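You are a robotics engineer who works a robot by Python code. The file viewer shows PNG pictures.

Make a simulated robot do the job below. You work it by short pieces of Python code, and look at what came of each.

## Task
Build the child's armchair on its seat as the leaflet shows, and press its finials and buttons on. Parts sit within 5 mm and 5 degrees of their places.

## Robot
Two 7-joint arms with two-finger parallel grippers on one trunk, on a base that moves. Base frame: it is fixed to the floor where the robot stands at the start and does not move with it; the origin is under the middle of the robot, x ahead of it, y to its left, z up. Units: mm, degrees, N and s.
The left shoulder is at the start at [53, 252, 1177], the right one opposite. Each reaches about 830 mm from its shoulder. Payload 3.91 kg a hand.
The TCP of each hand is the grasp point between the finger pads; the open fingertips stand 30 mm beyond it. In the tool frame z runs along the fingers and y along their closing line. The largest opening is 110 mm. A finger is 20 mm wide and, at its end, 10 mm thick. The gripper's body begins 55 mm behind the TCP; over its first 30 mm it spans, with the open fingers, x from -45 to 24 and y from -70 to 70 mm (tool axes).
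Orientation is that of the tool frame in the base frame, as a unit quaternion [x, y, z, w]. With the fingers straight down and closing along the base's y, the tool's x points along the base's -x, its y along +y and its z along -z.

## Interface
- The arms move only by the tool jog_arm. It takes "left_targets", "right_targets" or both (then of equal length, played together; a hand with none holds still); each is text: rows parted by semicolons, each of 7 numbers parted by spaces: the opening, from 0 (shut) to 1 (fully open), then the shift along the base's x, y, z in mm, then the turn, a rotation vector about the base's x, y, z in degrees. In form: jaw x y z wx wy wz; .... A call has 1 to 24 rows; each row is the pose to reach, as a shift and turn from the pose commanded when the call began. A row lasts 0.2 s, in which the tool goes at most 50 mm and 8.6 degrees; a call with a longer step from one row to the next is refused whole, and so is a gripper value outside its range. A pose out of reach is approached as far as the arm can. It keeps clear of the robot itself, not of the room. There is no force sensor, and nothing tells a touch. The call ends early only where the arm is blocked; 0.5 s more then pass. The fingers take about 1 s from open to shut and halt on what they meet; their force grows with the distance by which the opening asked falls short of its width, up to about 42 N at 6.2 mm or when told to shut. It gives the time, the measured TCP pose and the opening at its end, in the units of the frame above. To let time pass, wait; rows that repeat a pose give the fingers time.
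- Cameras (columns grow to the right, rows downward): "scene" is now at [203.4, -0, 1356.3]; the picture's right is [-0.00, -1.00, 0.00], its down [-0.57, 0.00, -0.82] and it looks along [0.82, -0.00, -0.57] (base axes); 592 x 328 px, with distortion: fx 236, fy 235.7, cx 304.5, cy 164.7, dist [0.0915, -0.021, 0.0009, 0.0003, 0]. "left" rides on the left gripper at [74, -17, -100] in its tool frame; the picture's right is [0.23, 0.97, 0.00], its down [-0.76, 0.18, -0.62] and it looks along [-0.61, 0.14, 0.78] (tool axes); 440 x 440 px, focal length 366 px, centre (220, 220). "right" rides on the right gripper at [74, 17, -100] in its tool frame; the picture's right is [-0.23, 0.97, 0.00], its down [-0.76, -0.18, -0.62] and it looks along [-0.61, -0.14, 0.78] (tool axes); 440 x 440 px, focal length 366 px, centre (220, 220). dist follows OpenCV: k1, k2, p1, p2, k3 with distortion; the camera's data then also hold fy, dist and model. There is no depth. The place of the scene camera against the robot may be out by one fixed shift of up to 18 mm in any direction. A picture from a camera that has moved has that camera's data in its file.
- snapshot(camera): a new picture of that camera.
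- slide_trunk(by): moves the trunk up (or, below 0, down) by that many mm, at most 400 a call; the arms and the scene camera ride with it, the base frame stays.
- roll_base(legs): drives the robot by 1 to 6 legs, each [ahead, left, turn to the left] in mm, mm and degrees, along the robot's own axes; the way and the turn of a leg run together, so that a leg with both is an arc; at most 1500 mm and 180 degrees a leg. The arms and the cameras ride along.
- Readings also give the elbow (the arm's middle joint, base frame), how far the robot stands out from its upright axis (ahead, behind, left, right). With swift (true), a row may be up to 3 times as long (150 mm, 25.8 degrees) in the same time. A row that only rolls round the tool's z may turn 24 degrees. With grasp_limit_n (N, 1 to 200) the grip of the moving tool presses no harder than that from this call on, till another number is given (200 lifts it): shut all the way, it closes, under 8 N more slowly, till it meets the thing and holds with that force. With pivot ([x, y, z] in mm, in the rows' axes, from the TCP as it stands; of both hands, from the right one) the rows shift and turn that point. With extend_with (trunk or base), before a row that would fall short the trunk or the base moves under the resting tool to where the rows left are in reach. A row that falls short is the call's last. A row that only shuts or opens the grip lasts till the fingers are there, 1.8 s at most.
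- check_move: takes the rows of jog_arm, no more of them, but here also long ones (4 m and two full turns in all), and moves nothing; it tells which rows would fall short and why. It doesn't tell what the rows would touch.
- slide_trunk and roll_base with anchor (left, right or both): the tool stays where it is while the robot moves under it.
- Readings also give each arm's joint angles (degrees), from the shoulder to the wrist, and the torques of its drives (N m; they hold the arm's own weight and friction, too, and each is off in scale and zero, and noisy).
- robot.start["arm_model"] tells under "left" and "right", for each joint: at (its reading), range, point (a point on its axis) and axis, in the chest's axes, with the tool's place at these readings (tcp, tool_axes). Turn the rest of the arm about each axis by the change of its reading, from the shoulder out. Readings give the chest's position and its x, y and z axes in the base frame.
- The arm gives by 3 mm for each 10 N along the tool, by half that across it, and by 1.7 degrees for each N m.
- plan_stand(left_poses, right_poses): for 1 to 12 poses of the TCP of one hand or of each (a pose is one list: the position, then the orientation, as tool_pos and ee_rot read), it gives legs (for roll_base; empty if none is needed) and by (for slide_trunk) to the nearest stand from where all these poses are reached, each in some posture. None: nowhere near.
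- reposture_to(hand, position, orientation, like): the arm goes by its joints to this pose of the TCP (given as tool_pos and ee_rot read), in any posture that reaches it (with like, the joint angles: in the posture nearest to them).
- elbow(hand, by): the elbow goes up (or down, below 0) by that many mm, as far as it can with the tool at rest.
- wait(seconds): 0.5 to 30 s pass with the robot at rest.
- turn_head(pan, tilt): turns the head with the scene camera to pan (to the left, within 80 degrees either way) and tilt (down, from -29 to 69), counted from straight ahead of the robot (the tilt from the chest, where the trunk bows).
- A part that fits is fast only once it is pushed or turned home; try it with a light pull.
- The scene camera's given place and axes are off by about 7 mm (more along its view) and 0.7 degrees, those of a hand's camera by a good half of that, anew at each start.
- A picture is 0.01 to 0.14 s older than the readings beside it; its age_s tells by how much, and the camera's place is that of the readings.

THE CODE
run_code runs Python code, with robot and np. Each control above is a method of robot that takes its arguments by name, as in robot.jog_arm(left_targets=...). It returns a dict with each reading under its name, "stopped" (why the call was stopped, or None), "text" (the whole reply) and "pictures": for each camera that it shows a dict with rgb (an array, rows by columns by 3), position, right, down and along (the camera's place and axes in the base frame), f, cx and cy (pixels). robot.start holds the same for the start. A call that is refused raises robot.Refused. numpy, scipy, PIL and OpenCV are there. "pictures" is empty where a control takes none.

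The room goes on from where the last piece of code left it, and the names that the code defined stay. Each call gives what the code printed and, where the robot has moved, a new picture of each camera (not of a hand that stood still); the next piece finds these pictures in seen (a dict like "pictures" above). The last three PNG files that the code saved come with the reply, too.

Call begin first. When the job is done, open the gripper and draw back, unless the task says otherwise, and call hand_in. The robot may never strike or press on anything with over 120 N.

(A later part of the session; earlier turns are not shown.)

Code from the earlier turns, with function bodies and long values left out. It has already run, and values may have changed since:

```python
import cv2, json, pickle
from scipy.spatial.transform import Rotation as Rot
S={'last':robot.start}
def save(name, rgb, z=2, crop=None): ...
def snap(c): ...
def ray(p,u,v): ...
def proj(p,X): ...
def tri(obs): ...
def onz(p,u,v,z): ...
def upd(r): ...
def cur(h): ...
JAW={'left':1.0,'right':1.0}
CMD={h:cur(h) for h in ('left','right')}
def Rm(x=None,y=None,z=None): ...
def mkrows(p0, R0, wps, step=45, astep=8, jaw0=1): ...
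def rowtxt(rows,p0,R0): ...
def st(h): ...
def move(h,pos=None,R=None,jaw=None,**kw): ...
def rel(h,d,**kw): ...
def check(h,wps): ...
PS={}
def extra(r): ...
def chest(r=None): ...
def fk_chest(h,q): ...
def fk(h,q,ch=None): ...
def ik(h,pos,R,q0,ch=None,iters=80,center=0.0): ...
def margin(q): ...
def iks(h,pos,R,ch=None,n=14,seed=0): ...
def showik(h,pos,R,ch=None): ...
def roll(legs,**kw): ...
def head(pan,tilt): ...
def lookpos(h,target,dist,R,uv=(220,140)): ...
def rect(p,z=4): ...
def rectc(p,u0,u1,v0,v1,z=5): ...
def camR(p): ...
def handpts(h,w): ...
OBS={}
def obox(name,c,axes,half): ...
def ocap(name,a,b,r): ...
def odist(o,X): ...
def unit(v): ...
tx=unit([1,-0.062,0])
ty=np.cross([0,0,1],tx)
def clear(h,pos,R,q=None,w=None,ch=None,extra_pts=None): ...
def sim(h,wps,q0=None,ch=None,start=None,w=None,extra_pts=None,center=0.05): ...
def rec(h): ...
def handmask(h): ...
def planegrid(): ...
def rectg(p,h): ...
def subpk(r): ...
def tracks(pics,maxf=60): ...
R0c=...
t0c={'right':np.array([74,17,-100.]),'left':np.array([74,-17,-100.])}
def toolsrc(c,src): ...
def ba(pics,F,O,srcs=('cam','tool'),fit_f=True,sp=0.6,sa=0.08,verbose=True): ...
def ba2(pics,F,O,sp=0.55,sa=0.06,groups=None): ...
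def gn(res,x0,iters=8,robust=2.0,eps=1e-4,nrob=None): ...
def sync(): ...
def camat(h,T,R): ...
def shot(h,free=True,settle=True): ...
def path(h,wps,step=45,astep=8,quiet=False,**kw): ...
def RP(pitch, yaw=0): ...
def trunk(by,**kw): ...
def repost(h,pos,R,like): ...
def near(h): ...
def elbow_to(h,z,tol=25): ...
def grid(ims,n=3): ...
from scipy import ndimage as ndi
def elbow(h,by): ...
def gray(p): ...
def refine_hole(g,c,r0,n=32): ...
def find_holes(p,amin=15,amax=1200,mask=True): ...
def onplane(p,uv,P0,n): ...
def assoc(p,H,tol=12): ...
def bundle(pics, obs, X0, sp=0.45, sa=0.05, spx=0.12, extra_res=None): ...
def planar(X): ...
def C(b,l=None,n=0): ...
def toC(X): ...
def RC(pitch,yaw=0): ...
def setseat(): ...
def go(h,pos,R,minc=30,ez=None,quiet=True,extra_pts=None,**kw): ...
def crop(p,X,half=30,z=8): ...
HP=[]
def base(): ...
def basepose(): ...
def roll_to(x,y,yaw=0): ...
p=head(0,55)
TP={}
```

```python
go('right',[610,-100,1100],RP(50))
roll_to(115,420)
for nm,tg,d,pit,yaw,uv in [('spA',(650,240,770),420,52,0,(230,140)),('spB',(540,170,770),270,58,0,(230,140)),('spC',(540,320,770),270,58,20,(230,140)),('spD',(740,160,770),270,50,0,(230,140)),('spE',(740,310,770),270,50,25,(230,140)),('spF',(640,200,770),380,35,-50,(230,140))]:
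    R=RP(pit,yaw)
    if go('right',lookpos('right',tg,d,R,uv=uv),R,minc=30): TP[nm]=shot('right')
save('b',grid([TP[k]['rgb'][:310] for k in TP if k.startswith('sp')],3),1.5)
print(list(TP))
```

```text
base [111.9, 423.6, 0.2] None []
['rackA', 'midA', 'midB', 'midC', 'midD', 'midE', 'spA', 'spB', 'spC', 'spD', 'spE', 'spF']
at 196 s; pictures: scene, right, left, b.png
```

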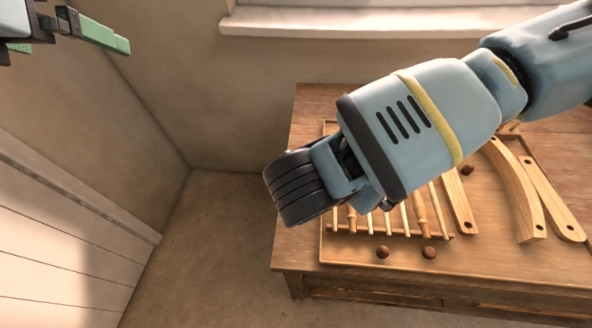

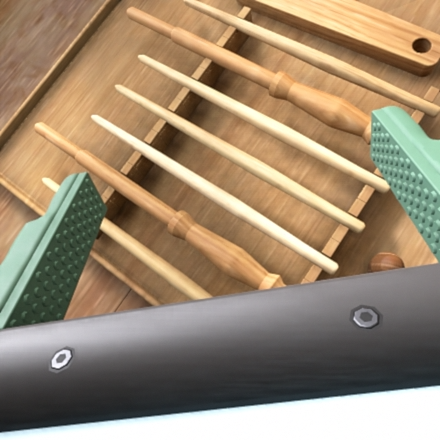

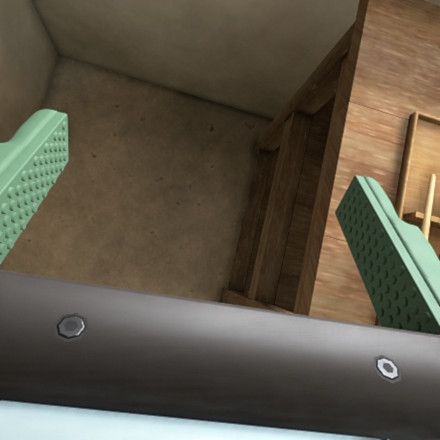

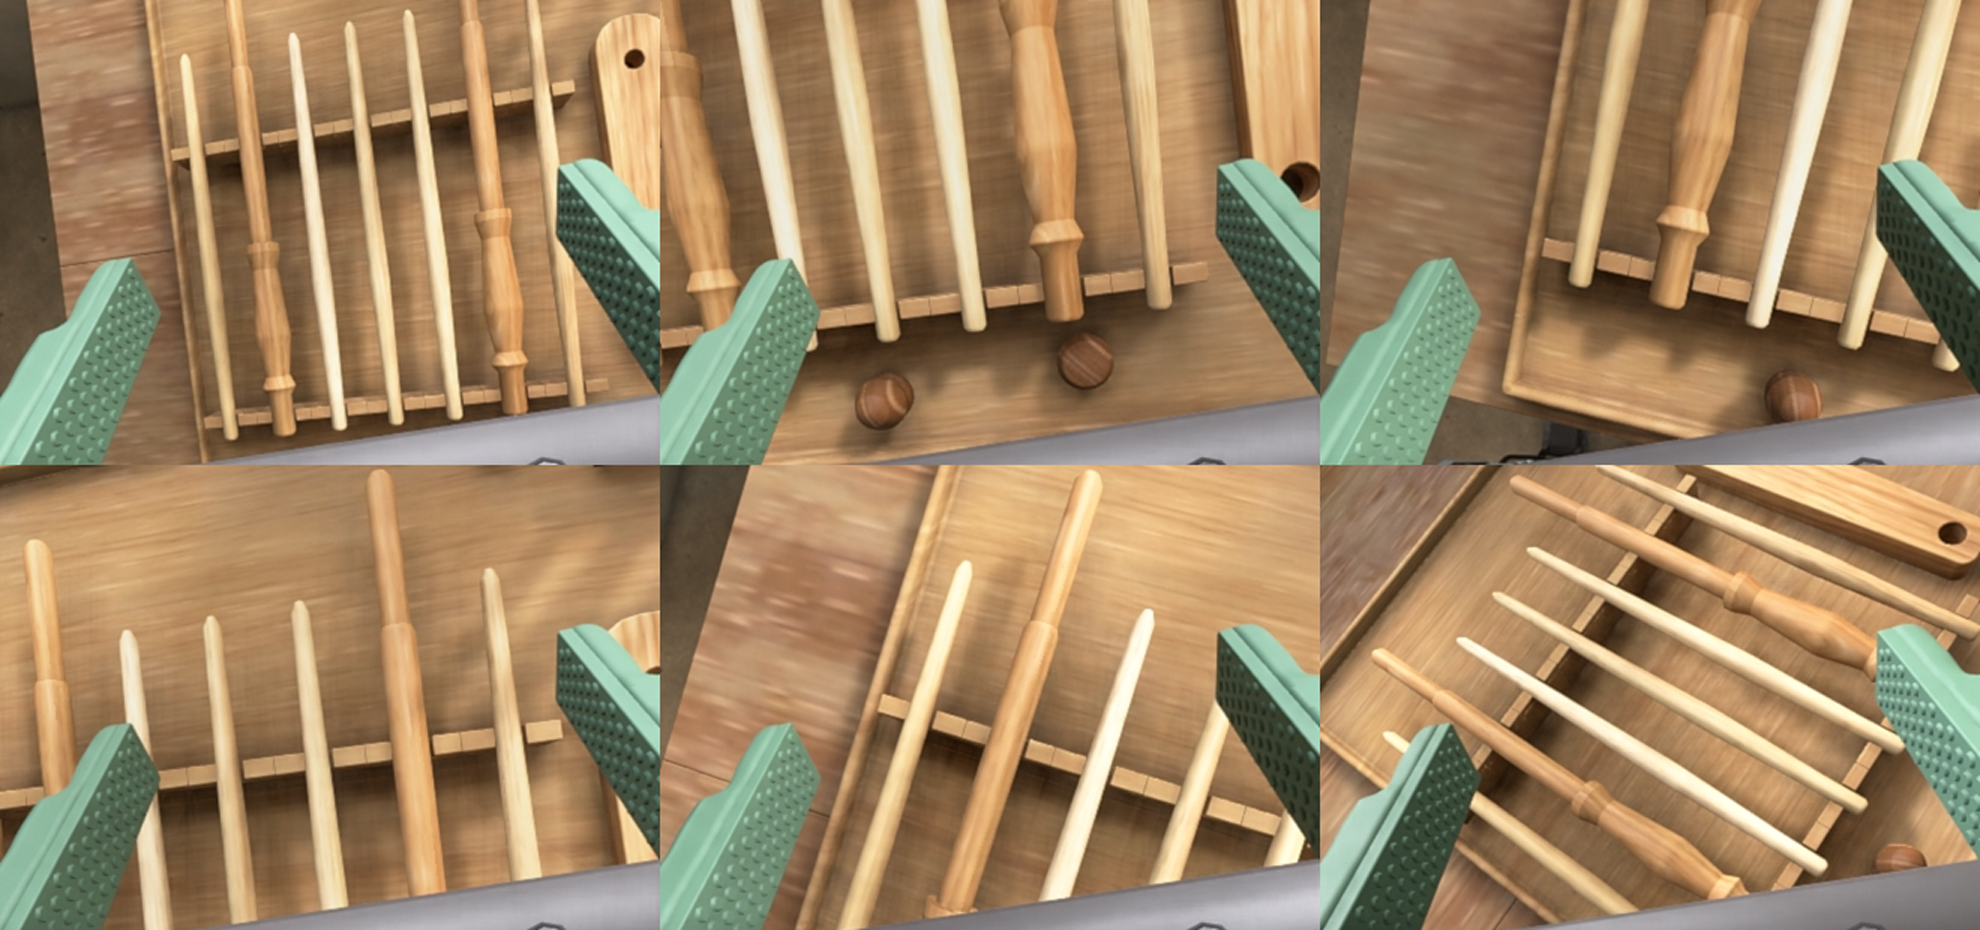

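```python
def M(name,x,y,names=('spA','spB','spC','spD','spE','spF'),z=1.5,n=3,hh=310):
    i=names.index(name); return (TP[name],(x+0.5)/z-0.5-440*(i%n),(y+0.5)/z-0.5-hh*(i//n))
E={}
E['sp1']=(tri([M('spA',231,438),M('spC',1581,286)]),tri([M('spA',185,55),M('spE',966,561),M('spF',1385,733)]))
E['poL']=(tri([M('spA',285,434),M('spC',1666,306)]),tri([M('spD',36,540),M('spE',1091,471),M('spF',1374,652)]))
E['sp2']=(tri([M('spA',339,429),M('spC',1757,326),M('spF',1825,867)]),tri([M('spA',293,34),M('spD',127,631),M('spE',1149,609),M('spF',1459,639)]))
E['sp3']=(tri([M('spA',396,424),M('spB',888,340),M('spC',1850,347),M('spF',1865,806)]),tri([M('spA',349,22),M('spD',210,617),M('spF',1494,595)]))
E['sp4']=(tri([M('spA',455,418),M('spB',975,330),M('spC',1947,369)]),tri([M('spA',408,10),M('spD',299,601),M('spF',1528,549)]))
E['poR']=(tri([M('spA',515,414),M('spB',1065,319)]),tri([M('spD',379,470),M('spF',1512,481)]))
for k,(a,b) in E.items(): print(k,a,b,np.linalg.norm(a[0]-b[0]))
print(onz(*M('spB',1160,307),785),onz(*M('spD',489,569),785))
```

```text
sp1 (array([497.58, 348.04, 809.46]), [0.8, 1.4]) (array([776.2 , 335.7 , 795.16]), [0.4, 0.7, 0.2]) 279.2610049466434
poL (array([493.78, 311.05, 803.01]), [0.2, 0.4]) (array([822.65, 292.26, 796.55]), [0.2, 0.3, 0.2]) 329.4621416206836
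sp2 (array([491.2 , 271.9 , 803.67]), [0.6, 0.8, 1.0]) (array([770.61, 254.88, 795.86]), [0.1, 0.7, 0.8, 0.6]) 280.03286719768636
sp3 (array([488.56, 232.17, 801.08]), [0.7, 0.9, 0.9, 1.0]) (array([768.62, 215.25, 794.76]), [0.8, 0.7, 0.6]) 280.63784416509463
sp4 (array([486.47, 192.24, 801.77]), [0.6, 0.5, 0.5]) (array([766.25, 174.28, 795.28]), [0.4, 0.4, 0.2]) 280.43096806910086
poR (array([483.38, 152.95, 799.99]), [0.7, 1.1]) (array([814.16, 130.2 , 793.97]), [0.2, 0.1]) 331.61856428981076
[479.96 110.21 785.  ] [764.52  91.22 785.  ]
at 196 s; pictures: none, as the robot has not moved
```

```python
def strip(p,A,B,s0=None,s1=None,W=16,res=0.25):
    A=np.array(A,float);B=np.array(B,float);L=np.linalg.norm(B-A);a=(B-A)/L
    m=unit(np.cross(a,(A+B)/2-p['position']))
    ss=np.arange(-10 if s0 is None else s0,L+10 if s1 is None else s1,res); ts=np.arange(-W,W+1e-6,res)
    X=A+ss[None,:,None]*a+ts[:,None,None]*m
    uv=proj(p,X.reshape(-1,3)).reshape(X.shape[:2]+(2,)).astype(np.float32)
    front=((X-p['position'])@p['along']>20)
    im=cv2.remap(p['rgb'].astype(np.float32),uv[...,0],uv[...,1],cv2.INTER_CUBIC)
    mk=cv2.remap(p.get('mask',handmask(p['h'])),uv[...,0],uv[...,1],cv2.INTER_NEAREST)*front
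    mk=mk*((uv>1).all(-1)&(uv<438).all(-1))
    return im,mk,ss,ts,m
def edges(p,A,B,prof,stations,win=2.0,hw=2.0,thr=4):
    im,mk,ss,ts,m=strip(p,A,B,W=max(np.max(prof(stations))+win+3,10)); out=[]
    for s in stations:
        j=np.where(np.abs(ss-s)<=hw)[0]; r=float(prof(s))
        if len(j)==0: continue
        pr=im[:,j].mean(1); g=np.linalg.norm(ndi.gaussian_filter1d(pr,1.0,axis=0,order=1),axis=1)/0.25; e=[]
        for sg in (-1,1):
            ii=np.where(np.abs(ts-sg*r)<=win)[0]
            if mk[np.ix_(ii,j)].min()==0: break
            i=ii[np.argmax(g[ii])]
            if i in (ii[0],ii[-1]) or g[i]<thr: break
            e.append(ts[i]+0.25*0.5*(g[i-1]-g[i+1])/(g[i-1]-2*g[i]+g[i+1]))
        if len(e)==2: out.append((s,(e[0]+e[1])/2,(e[1]-e[0])/2))
    return np.array(out).reshape(-1,3),m
def fit_axis(pics,A,B,prof,stations,wins=(3,1.5,1.0),prior=10,verbose=False,sig_pic=0.3):
    A=np.array(A,float);B=np.array(B,float)
    for win in wins:
        L=np.linalg.norm(B-A);a=(B-A)/L;u=unit(np.cross(a,[0.3,0.5,0.2]));v=np.cross(a,u);rows=[];y=[];allr=[];pid=[]
        for k,p in enumerate(pics):
            e,m=edges(p,A,B,prof,stations,win)
            for s,c,r in e:
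                t=s/L; rows.append([m@u*(1-t),m@v*(1-t),m@u*t,m@v*t]+[1.0*(k==j) for j in range(len(pics))]);y.append(c);allr.append((s,r));pid.append(k)
        Am=np.array(rows);y=np.array(y);w=np.ones(len(y))
        Pr=np.diag([1/prior**2]*4+[1/sig_pic**2]*len(pics))
        for it in range(8):
            Aw=Am*(w/0.2)[:,None]; H=Aw.T@Aw+Pr; x=np.linalg.solve(H,Aw.T@(y*w/0.2)); rs=y-Am@x; w=1/np.sqrt(1+(rs/0.2)**2)
        A=A+u*x[0]+v*x[1];B=B+u*x[2]+v*x[3]
    if verbose: print('n',np.bincount(pid,minlength=len(pics)),'mad',np.median(np.abs(rs)).round(2),'picoff',x[4:],'sd',np.sqrt(np.diag(np.linalg.inv(H)))[:4])
    return A,B,np.array(allr)
spP=[TP[k] for k in ('spA','spB','spC','spD','spE','spF')]
psp=lambda s: np.interp(s,[0,25,100,280],[4.6,4.7,6.5,4])
ST={}
E['sp5']=((onz(*M('spB',1160,307),799),),(onz(*M('spD',489,569),795),))
for k in ['sp1','sp2','sp3','sp4','sp5']:
    A,B=E[k][0][0].copy(),E[k][1][0].copy(); A[2]=B[2]=795
    A,B,rr=fit_axis(spP,A,B,psp,np.arange(6,272,6.),verbose=True); ST[k]=(A,B); print(k,A,B)
    if k=='sp3': print([(int(s),round(float(np.median(rr[rr[:,0]==s,1])),1)) for s in np.unique(rr[:,0])])
ims=[strip(p,*ST['sp3'],s0=-15,s1=345,W=14)[0] for p in spP]+[strip(p,E['poR'][0][0]-[0,0,5],E['poR'][1][0],s0=-15,s1=345,W=16)[0] for p in (TP['spA'],TP['spB'],TP['spD'],TP['spF'])]
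im=np.clip(np.vstack(ims),0,255).astype(np.uint8).copy()
for s in range(0,340,20): cv2.line(im,(int((s+15)*4),0),(int((s+15)*4),im.shape[0]),(0,0,255) if s%100 else (255,0,0),1)
save('a',im,1)
```

```text
n [22  0 13  0 26 15] mad 0.06 picoff [ 0.4   0.   -0.36  0.   -0.22  0.19] sd [1.95 0.28 1.96 0.28]
sp1 [497.72 351.07 800.33] [776.2  335.87 795.  ]
n [38 17 20  9 17 20] mad 0.08 picoff [ 0.23  0.12 -0.4  -0.15 -0.17  0.37] sd [0.56 0.2  0.6  0.19]
sp2 [491.2  271.94 798.83] [770.61 254.88 797.51]
n [39 21 12 15  8 24] mad 0.08 picoff [ 0.07  0.31 -0.04 -0.3  -0.27  0.23] sd [0.52 0.24 0.55 0.24]
sp3 [488.54 231.81 797.39] [768.61 215.04 797.75]
[(6, 4.7), (12, 4.5), (18, 4.5), (24, 4.5), (30, 4.5), (36, 4.7), (42, 4.8), (48, 5.0), (54, 5.2), (60, 5.3), (66, 5.4), (72, 5.7), (78, 5.7), (84, 6.1), (90, 6.0), (96, 6.4), (102, 6.6), (108, 6.7), (114, 6.3), (120, 6.2), (126, 6.1), (132, 6.0), (138, 6.0), (144, 5.9), (150, 5.7), (156, 5.7), (162, 5.8), (168, 5.7), (174, 5.7), (180, 5.6), (186, 5.6), (192, 5.5), (198, 5.5), (204, 5.3), (210, 5.0), (216, 4.7), (222, 4.7), (228, 4.5), (234, 4.3), (240, 4.1), (246, 4.1), (252, 4.0), (258, 3.8), (270, 3.6)]
n [25 21  0 20  0 34] mad 0.07 picoff [ 0.06  0.08  0.   -0.12  0.   -0.03] sd [0.64 0.33 0.65 0.32]
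sp4 [486.45 191.87 796.85] [766.29 174.76 795.8 ]
n [11 10  0 13  0 35] mad 0.05 picoff [ 0.22  0.13  0.   -0.3   0.   -0.04] sd [0.71 0.6  0.72 0.62]
sp5 [481.66 112.43 796.69] [760.85  93.51 793.81]
at 196 s; pictures: a.png
```

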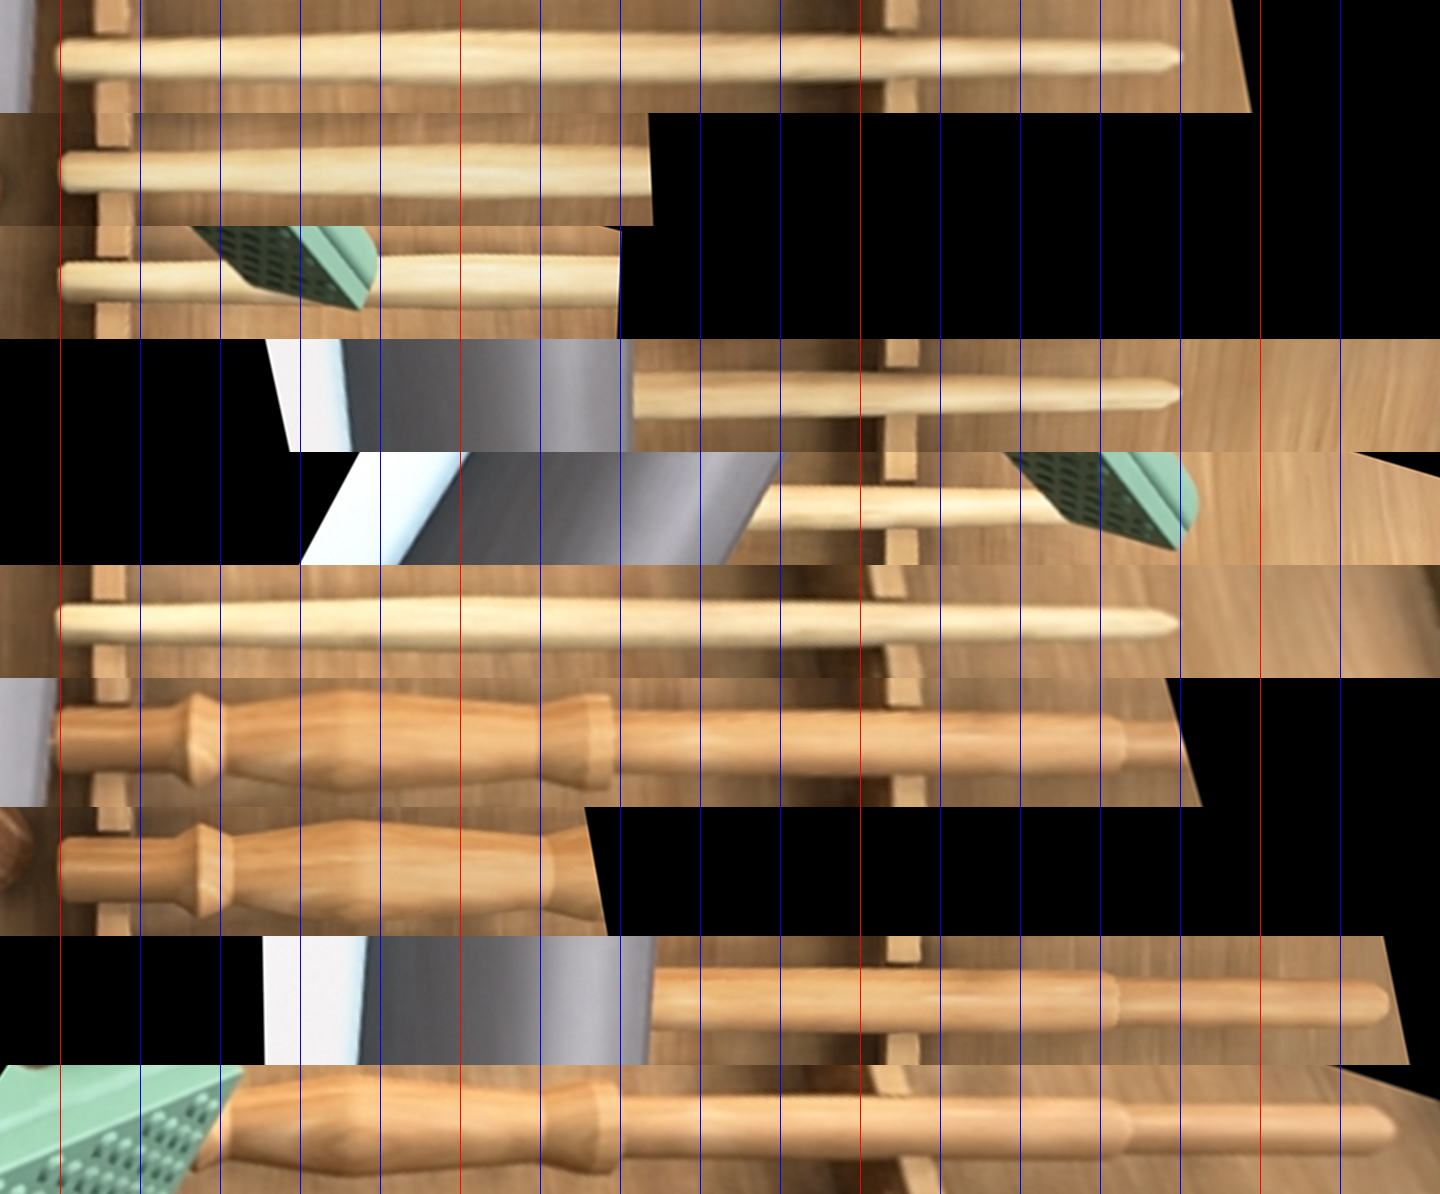

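```python
psp=lambda s: np.interp(s,[0,30,104,132,160,195,220,250,272,280],[4.5,4.5,6.6,6.0,5.7,5.5,4.7,4.0,3.6,1.5])
ppo=lambda s: np.interp(s,[0,27,35,43,75,121,133,138,138.1,265,265.1,326,331],[7.5,7.5,11.5,8.5,12.3,8.6,11.5,11.5,7.6,7.5,5.7,5.7,3.5])
stp=np.r_[np.arange(5,24,5.),np.arange(50,116,6.),np.arange(146,260,6.),np.arange(272,322,6.)]
for k in ['poL','poR']:
    A,B=E[k][0][0].copy(),E[k][1][0].copy(); A[2]=B[2]=797
    A,B,rr=fit_axis(spP,A,B,ppo,stp,verbose=True); ST[k]=(A,B); print(k,A,B)
print([(int(s),round(float(np.median(rr[rr[:,0]==s,1])),1)) for s in np.unique(rr[:,0])])
def pickpose(A,B,s,a=60,zg=12):
    d=unit(A-B); yaw=np.degrees(np.arctan2(-d[1],-d[0])); R=RP(180-a,yaw)
    G=A-d*s; return G-R.apply([0,0,zg]),R
def meas(h):
    p=shot(h,free=False); return p
def precise(h,pos,R,tol=0.7,n=2,**kw):
    pos=np.array(pos,float)
    for i in range(n+1):
        p=meas(h); e=pos-p['Tm']; er=(R*p['R'].inv())
        if (np.abs(e).max()<tol and np.degrees(er.magnitude())<0.25) or i==n: break
        move(h,CMD[h][0]+e*0.85,er*CMD[h][1],quiet=True,**kw)
    return p
del OBS['tray']; obox('tray',[620,120,750],[tx,ty,[0,0,1]],[230,310,10])
T_,R_=pickpose(*ST['sp3'],150); print(T_)
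print(sim('right',[([620,220,1000],RP(70)),(T_+[0,0,120],R_),(T_,R_)],w=24)); st('right')
```

```text
n [15  6 10  4 18 12] mad 0.12 picoff [ 0.07  0.07 -0.27 -0.04 -0.05  0.22] sd [0.73 0.2  0.79 0.19]
poL [493.82 312.   798.31] [822.62 291.68 796.63]
n [16 10  0 17  0 34] mad 0.1 picoff [-0.01 -0.03  0.    0.04  0.    0.01] sd [0.7  0.47 0.69 0.49]
poR [483.34 152.44 796.2 ] [814.17 130.35 793.4 ]
[(5, 8.1), (15, 7.9), (50, 9.2), (56, 10.2), (62, 10.8), (68, 11.6), (74, 12.5), (80, 12.3), (86, 11.8), (92, 11.3), (98, 10.5), (104, 10.0), (110, 9.3), (146, 7.8), (152, 7.5), (158, 7.7), (164, 7.8), (170, 7.5), (176, 7.6), (182, 7.7), (188, 7.8), (194, 7.9), (200, 7.9), (206, 7.7), (212, 7.2), (218, 7.8), (224, 7.5), (230, 7.7), (236, 7.6), (242, 7.6), (248, 7.7), (254, 7.6), (272, 6.4), (278, 6.4), (284, 6.4), (290, 6.3), (296, 5.8), (302, 5.8), (308, 6.4), (314, 6.4), (320, 6.4)]
[644.26 222.48 807.97]
{'err': 0.0, 'margin': 8, 'q': array([  94.,   18.,  -95.,   46.,  100.,  -96., -149.]), 'near': {'tray': 20, 'table': 28, 'rack': 167, 'crest': 216}}
right pos [536.8 303.8 982.5] cmd [538.82 303.73 983.13] angerr [ 0.25  0.11 -0.04] w 110.2 q [122.0, 8.0, -115.5, 117.7, 68.2, -115.5, -21.7]
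at 196 s; pictures: none, as the robot has not moved
```

```python
path('right',[([620,220,1000],RP(70)),(T_+[0,0,120],R_,24/110),(T_+[0,0,45],R_)])
p=precise('right',T_+[0,0,45],R_); print(p['Tm']-T_, near('right'))
obox('lwall',[500,1700,1500],np.eye(3),[3000,500,1500])
Rlk=RP(5,-90)
ok=go('left',[640,520,1000],Rlk) and go('left',[640,450,880],Rlk)
pl=shot('left'); save('b',pl['rgb'][:320],3)
def overlay(p,pts,z=3,crop=None,col=(255,0,0)):
    im=cv2.resize(p['rgb'],None,fx=z,fy=z,interpolation=cv2.INTER_CUBIC)
    for X in pts:
        u=(proj(p,X)+0.5)*z-0.5
        if np.all(np.abs(u)<1e4): cv2.drawMarker(im,tuple(np.round(u).astype(int)),col,cv2.MARKER_CROSS,9,1)
    if crop is not None: im=im[crop[1]*z:crop[3]*z,crop[0]*z:crop[2]*z]
    return im
A,B=ST['sp3']
save('a',overlay(p,[A+(B-A)*t for t in np.linspace(0,1,15)],3,(0,0,440,320)),1)
```

```text
right pos [644.6 221.1 853.2] cmd [644.26 222.48 852.97] angerr [-0.25  0.06 -0.18] w 109.7 q [105.7, 19.7, -112.4, 53.7, 117.4, -91.5, -146.6]
[ 0.8   1.56 44.65] {'tray': 64, 'table': 72, 'rack': 169}
REFUSED [ 640  520 1000] {'err': 72.6, 'margin': 0, 'q': array([  51.,    7.,   -2.,   87.,   93.,  -91., -172.]), 'near': {'lwall': 153, 'table': 201, 'tray': 236, 'sill': 388}}
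at 203 s; pictures: scene, right, b.png, a.png
```

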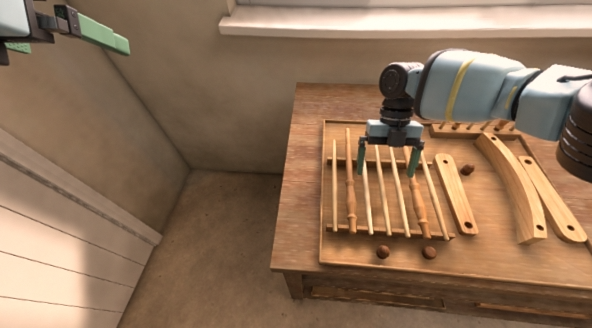

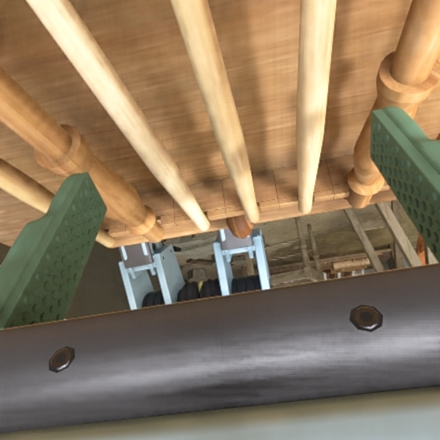

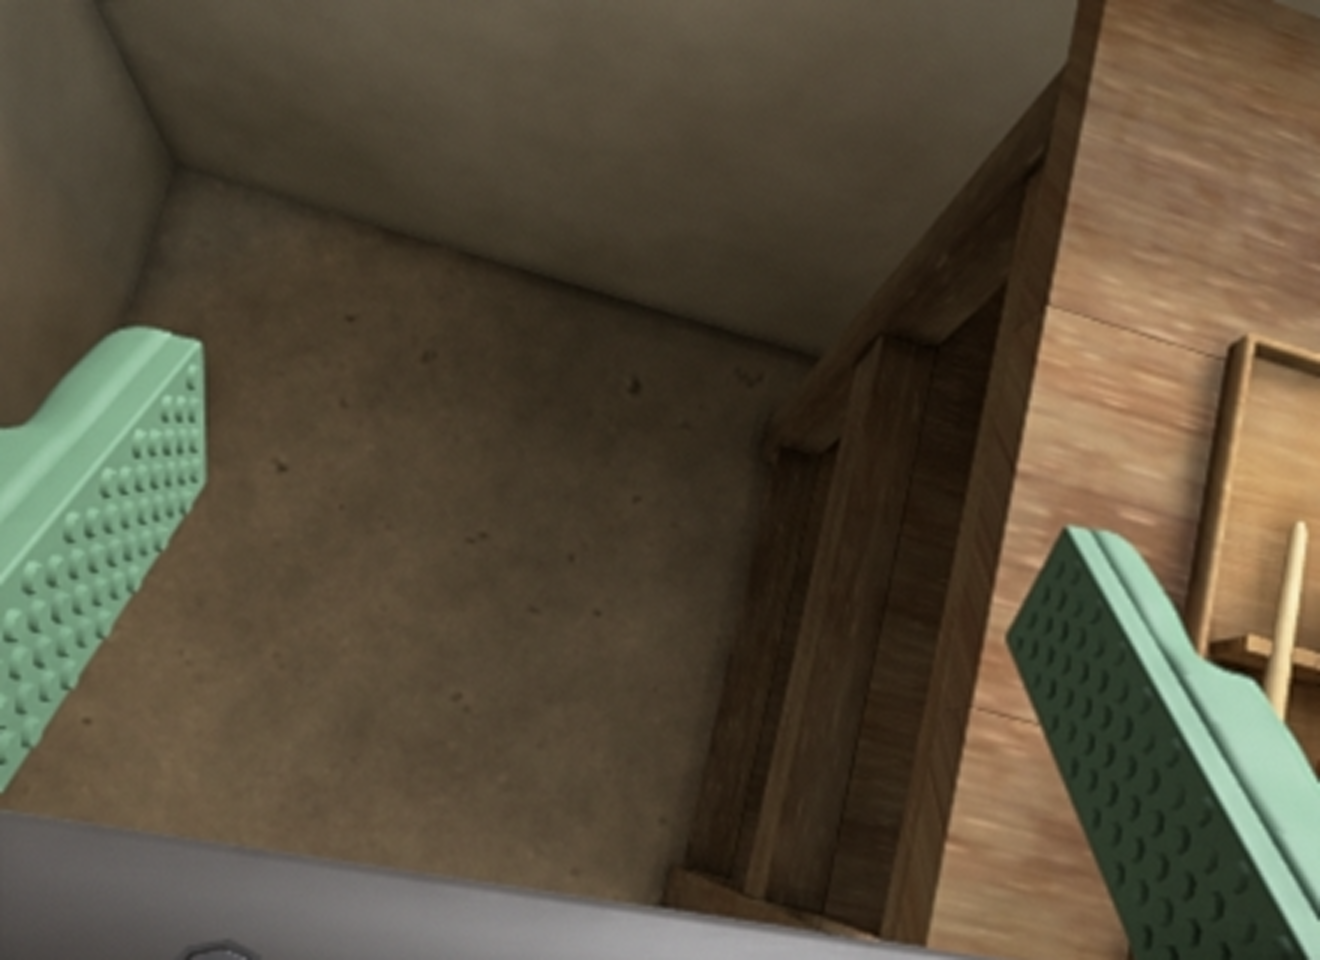

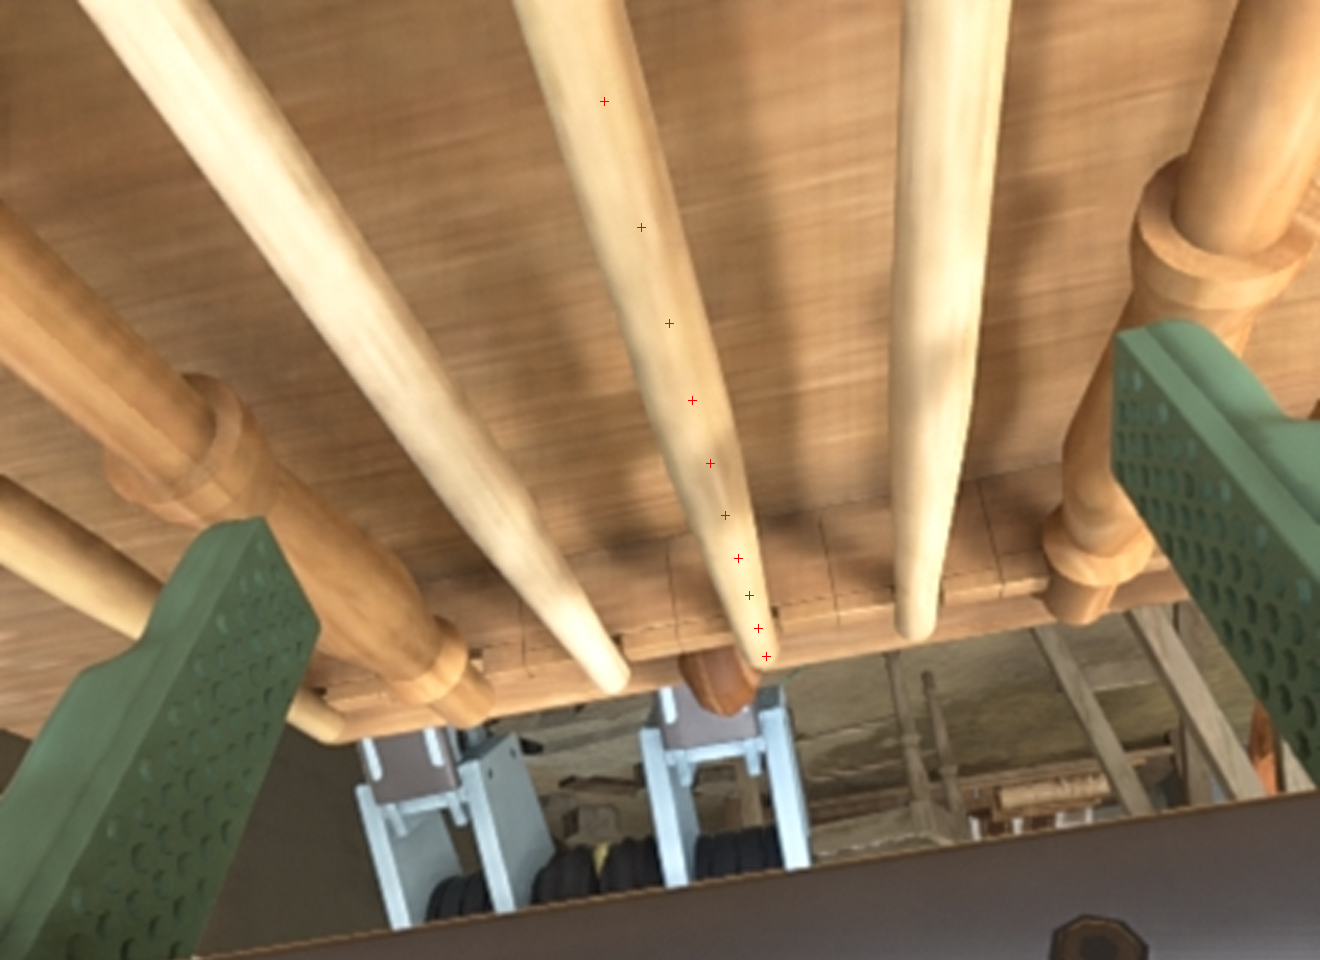

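```python
_path=path
def path(h,wps,**kw):
    j=JAW[h];o=[]
    for w in wps:
        if len(w)>2 and w[2] is not None: j=w[2]
        o.append((w[0],w[1] if len(w)>1 else None,j))
    return _path(h,o,**kw)
def grip(h,w,**kw):
    move(h,jaw=w/110,quiet=True,**kw); upd(robot.wait(seconds=0.5)); return S['last'][h+'_width']
def viewR(h,vd,roll=0,uv=(220,140)):
    # tool orientation whose camera looks along vd at pixel uv
    vd=unit(vd); d=unit(R0c[h].apply([(uv[0]-220)/365.6,(uv[1]-220)/365.6,1]))
    Rw=Rm(x=[0,0,1] if abs(vd[2])<0.95 else [1,0,0],z=vd); Rt=Rm(x=[1,0,0],z=d)
    return Rot.from_rotvec(vd*np.radians(roll))*Rw*Rt.inv()
def findview(h,tg,vds,dists,rolls=(0,45,-45,90,-90,135,-135),minc=35,via=None,uv=(220,140),top=3):
    out=[]
    for vd in vds:
        for d in dists:
            for ro in rolls:
                R=viewR(h,vd,ro,uv); T=lookpos(h,tg,d,R,uv)
                if min(clear(h,T,R).values())<minc: continue
                o=sim(h,(via or [])+[(T,R)])
                if o['err']<1 and min(o['near'].values())>=minc: out.append((o['margin'],T,R,(np.round(vd,2),d,ro),o))
    out.sort(key=lambda a:-a[0])
    for a in out[:top]: print(np.round(a[1]),a[3],a[4])
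    return out
print(grip('right',24))
fv=findview('left',[640,222,850],[[0,-1,-0.35],[0.3,-1,-0.35]],[330])
```

```text
23.9
[627. 411. 938.] (array([ 0.  , -1.  , -0.35]), 330, -135) {'err': 0.0, 'margin': 15, 'q': array([ 79.,  29., -67., 101.,  71., -52., -64.]), 'near': {'tray': 120, 'table': 128, 'lwall': 184, 'rack': 388}}
[605. 413. 929.] (array([ 0.3 , -1.  , -0.35]), 330, 135) {'err': 0.0, 'margin': 14, 'q': array([ 78.,  28., -66.,  88., 109., -56.,  -4.]), 'near': {'tray': 106, 'table': 114, 'lwall': 184, 'sill': 396}}
[616. 416. 924.] (array([ 0.  , -1.  , -0.35]), 330, -90) {'err': 0.0, 'margin': 13, 'q': array([ 67.,  34., -66., 108.,  51., -30., -96.]), 'near': {'tray': 94, 'table': 102, 'lwall': 180, 'rack': 405}}
at 205 s; pictures: scene, right
```

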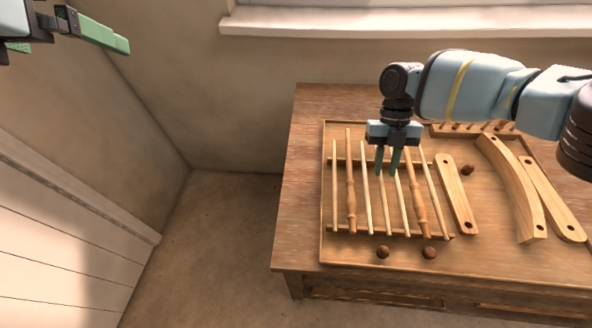

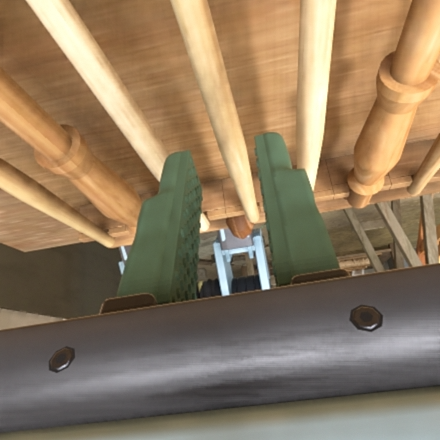

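```python
_,Tl,Rl_,_,_=fv[0]
go('left',Tl,Rl_)
move('right',CMD['right'][0]-[0,0,25],quiet=True)
p=precise('right',T_+[0,0,20],R_,n=1); print(p['Tm']-T_)
move('right',CMD['right'][0]-[0,0,20],quiet=True,step=10)
p=meas('right'); print(p['Tm']-T_); ppre=p
pl=meas('left'); 
A,B=ST['sp3']
save('a',overlay(p,[A+(B-A)*t for t in np.linspace(0,1,29)],3,(0,0,440,320)),1)
save('b',overlay(pl,[A+(B-A)*t for t in np.linspace(0,1,15)]+[p['Tm'],p['position']],3,(0,0,440,320)),1)
```

```text
[-0.24 -1.08 19.78]
[ 0.12  0.68 -0.54]
at 211 s; pictures: scene, right, left, a.png, b.png
```

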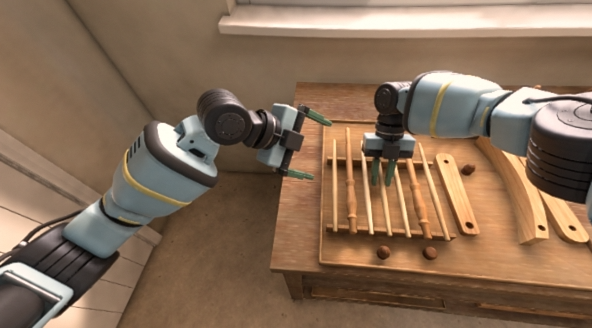

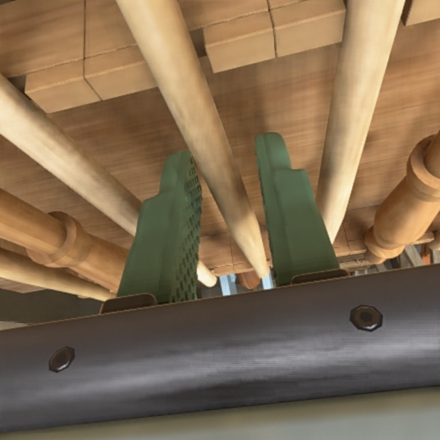

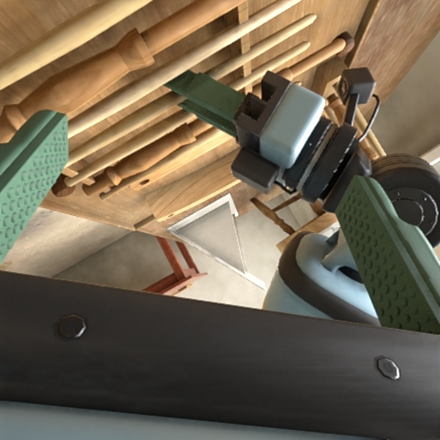

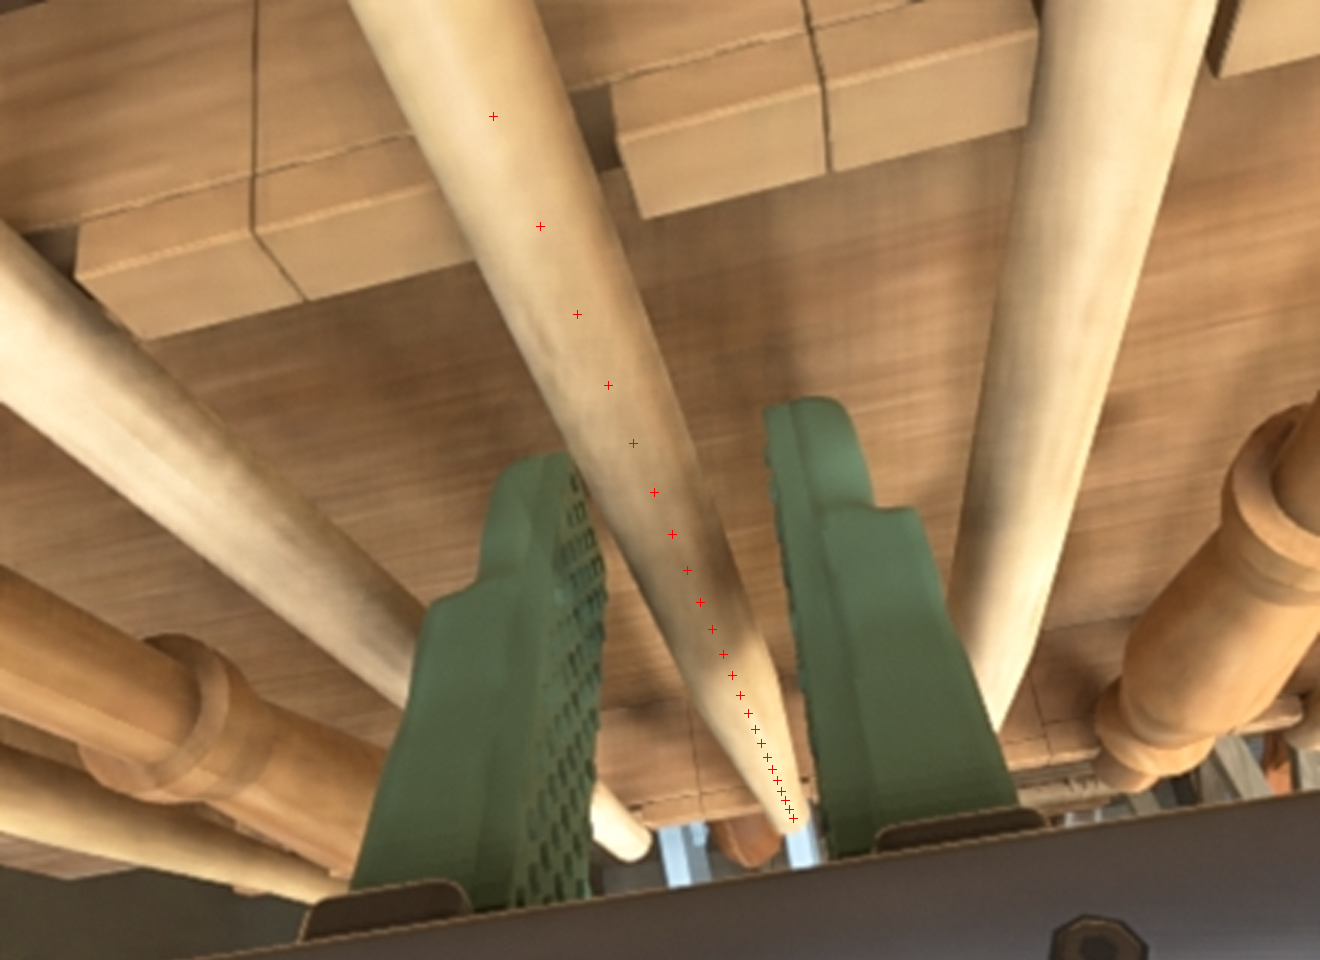

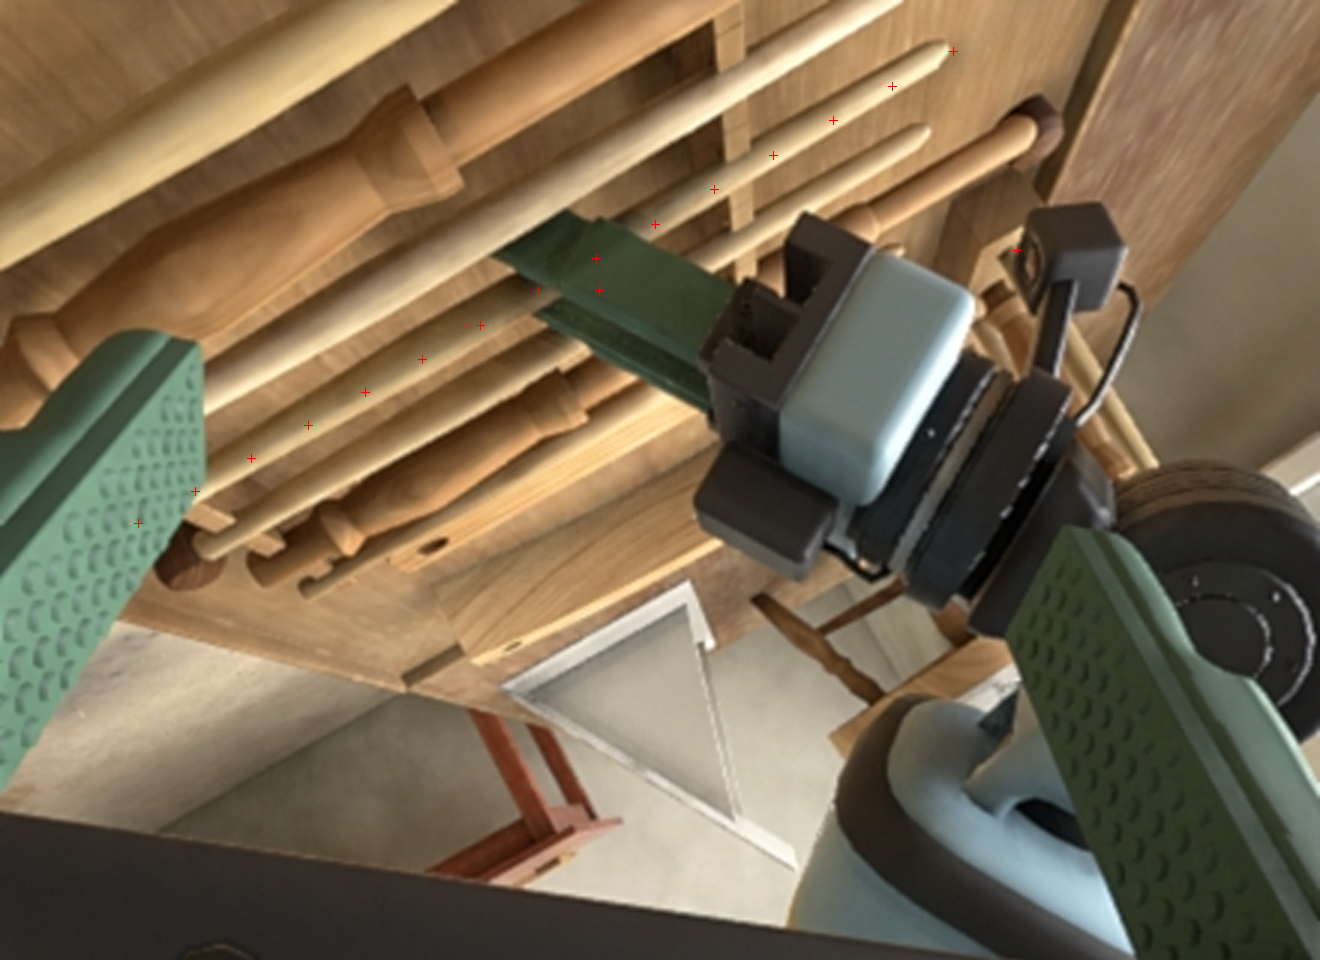

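```python
A,B,_=fit_axis(spP+[ppre,pl],*ST['sp3'],psp,np.arange(6,272,6.),verbose=True); print(A,B)
INH=dict(A=ppre['R'].inv().apply(A-ppre['Tm']),B=ppre['R'].inv().apply(B-ppre['Tm'])); print(INH)
print('width',grip('right',0))
p=meas('right'); print(p['Tm']-T_)
rel('right',[0,0,15],step=5,quiet=True); rel('right',[0,0,55],step=20)
p=meas('right'); pl=meas('left')
def W(p,X): return p['Tm']+p['R'].apply(X)
A,B=W(p,INH['A']),W(p,INH['B'])
save('a',overlay(p,[A+(B-A)*t for t in np.linspace(0,1,29)],3,(0,0,440,320)),1)
save('b',overlay(pl,[A+(B-A)*t for t in np.linspace(0,1,15)]+[p['Tm'],p['position']],3,(0,0,440,320)),1)
```

```text
n [42  6  0 19  2 28 17  2] mad 0.1 picoff [-0.05  0.26  0.   -0.09 -0.44  0.05  0.18  0.18] sd [0.39 0.19 0.38 0.19]
[488.54 231.89 797.16] [768.62 215.26 796.18]
{'A': array([-129.44,    0.89,   87.82]), 'B': array([113.08,   0.16, -53.27])}
width 11.2
[ 0.13  0.59 -0.46]
right pos [644.3 221.  878.1] cmd [645.06 223.21 877.3 ] angerr [-0.2   0.14  0.08] w 11.3 q [109.3, 20.7, -112.9, 56.7, 119.3, -93.2, -144.9]
at 216 s; pictures: scene, right, a.png, b.png
```

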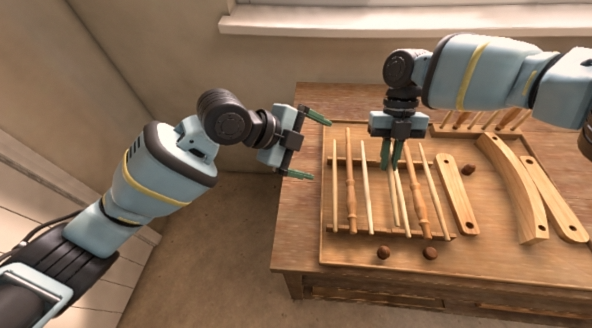

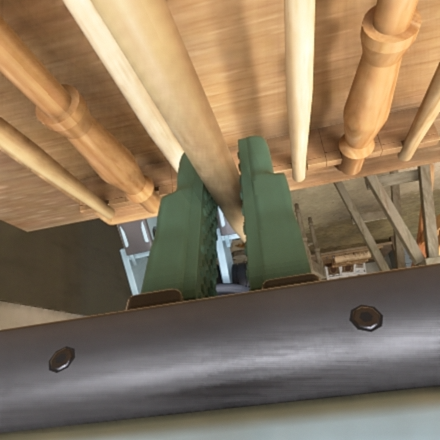

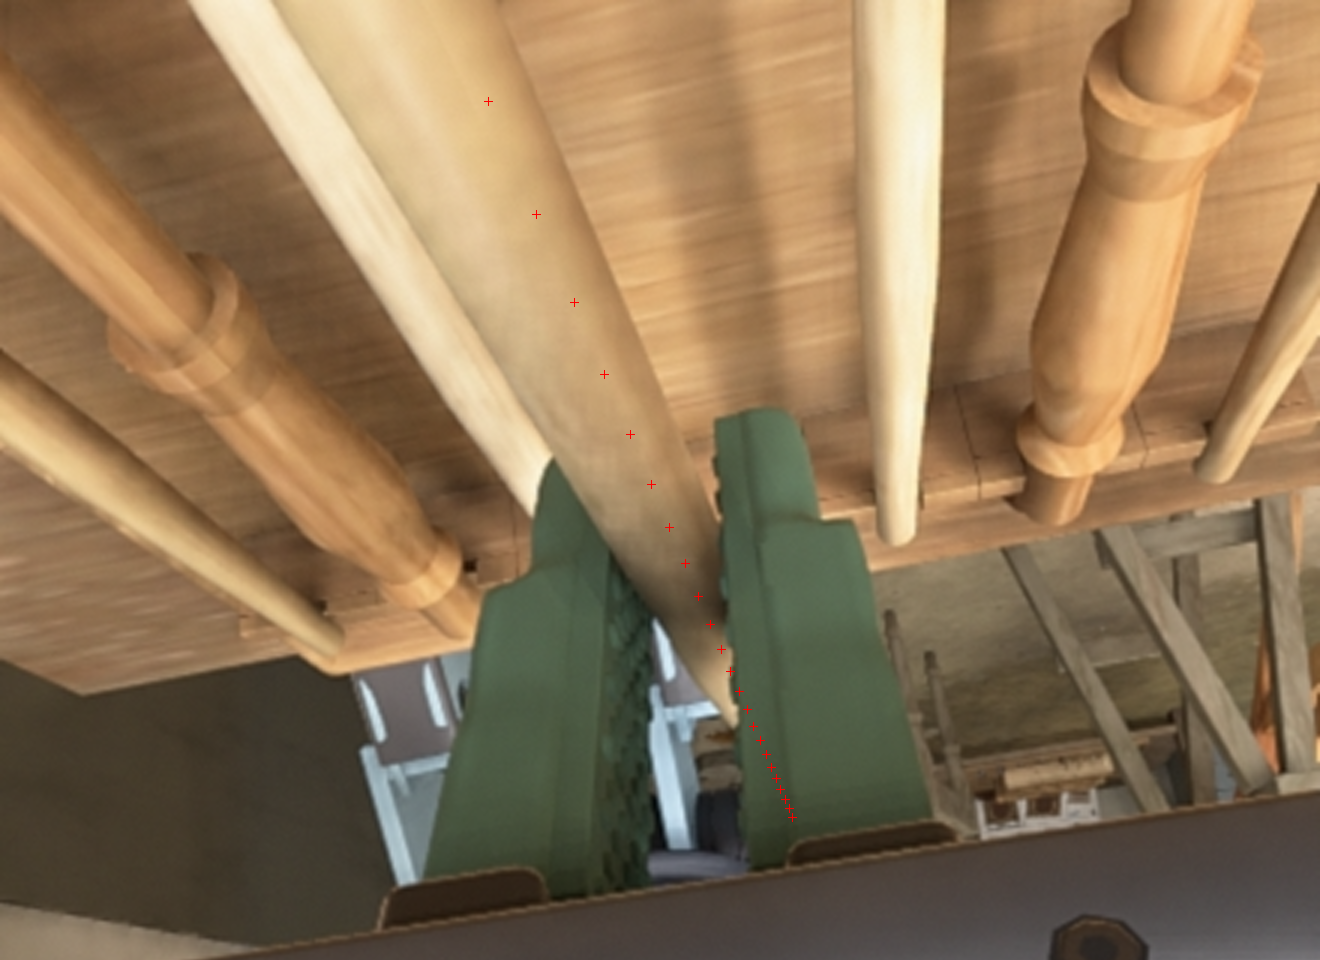

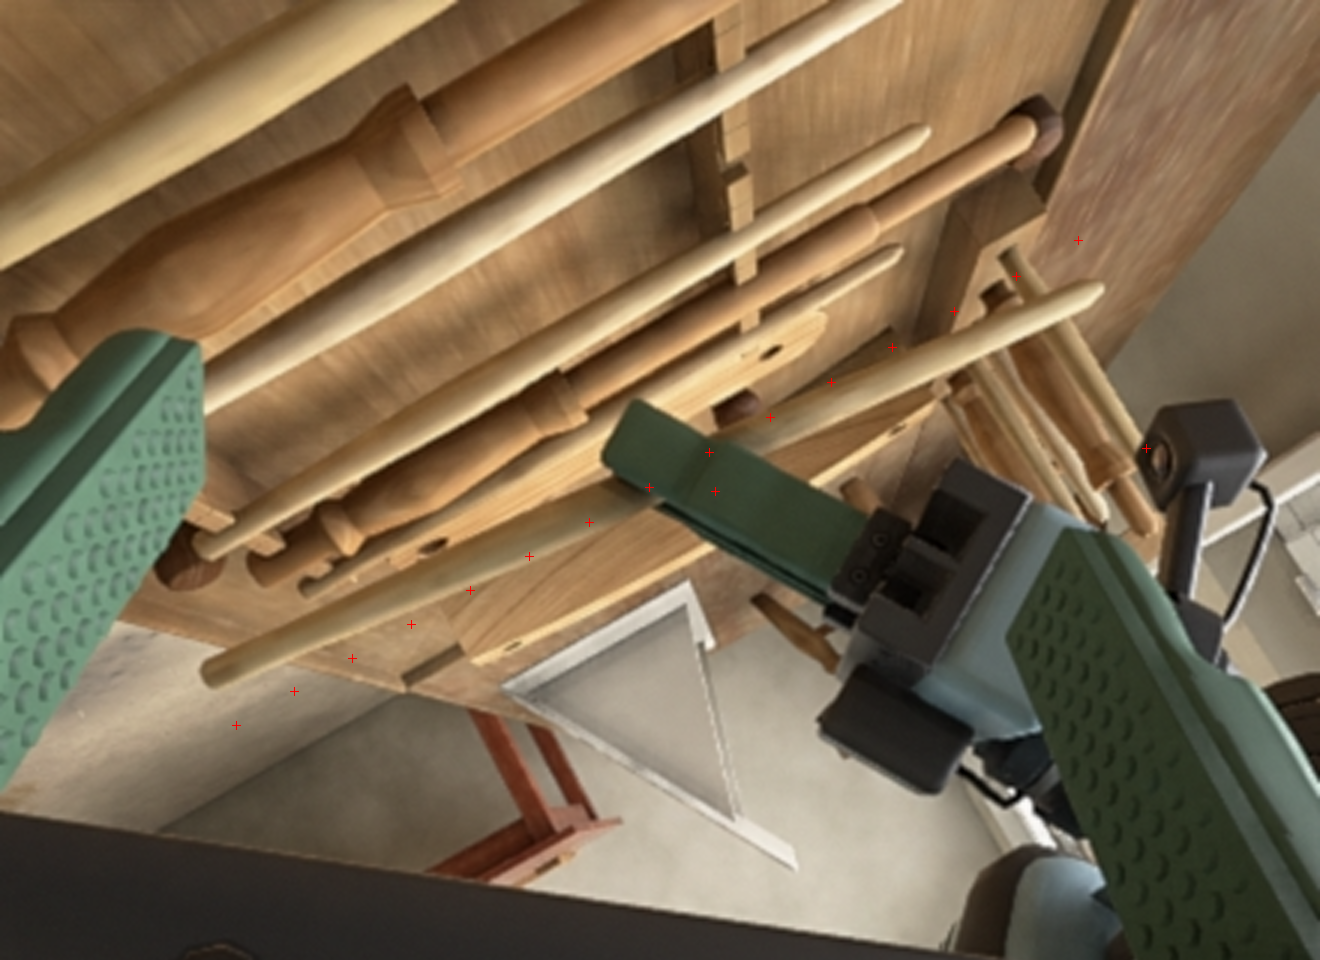

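```python
upd(robot.wait(seconds=3))
pl2=meas('left')
d=np.abs(pl2['rgb'].astype(int)-pl['rgb']).max(2)
save('a',np.hstack([pl2['rgb'][60:260],np.repeat(np.clip(d[60:260]*3,0,255).astype(np.uint8)[...,None],3,2)]),2)
def inplane(pl,p,uv):
    # left pixel -> point on the right tool's y=0 plane, tool coords
    X=onplane(pl,uv,p['Tm'],p['R'].apply([0,1,0])); return p['R'].inv().apply(X-p['Tm'])
a_,b_=inplane(pl,p,(205/3,677/3)),inplane(pl,p,(1104/3,287/3)); print(a_,b_,np.linalg.norm(a_-b_),np.degrees(np.arctan2(-(a_-b_)[0],(a_-b_)[2])))
```

```text
[-122.41   -0.    103.15] [103.72  -0.   -66.44] 282.65936393400943 53.13165003581806
at 220 s; pictures: scene, a.png
```

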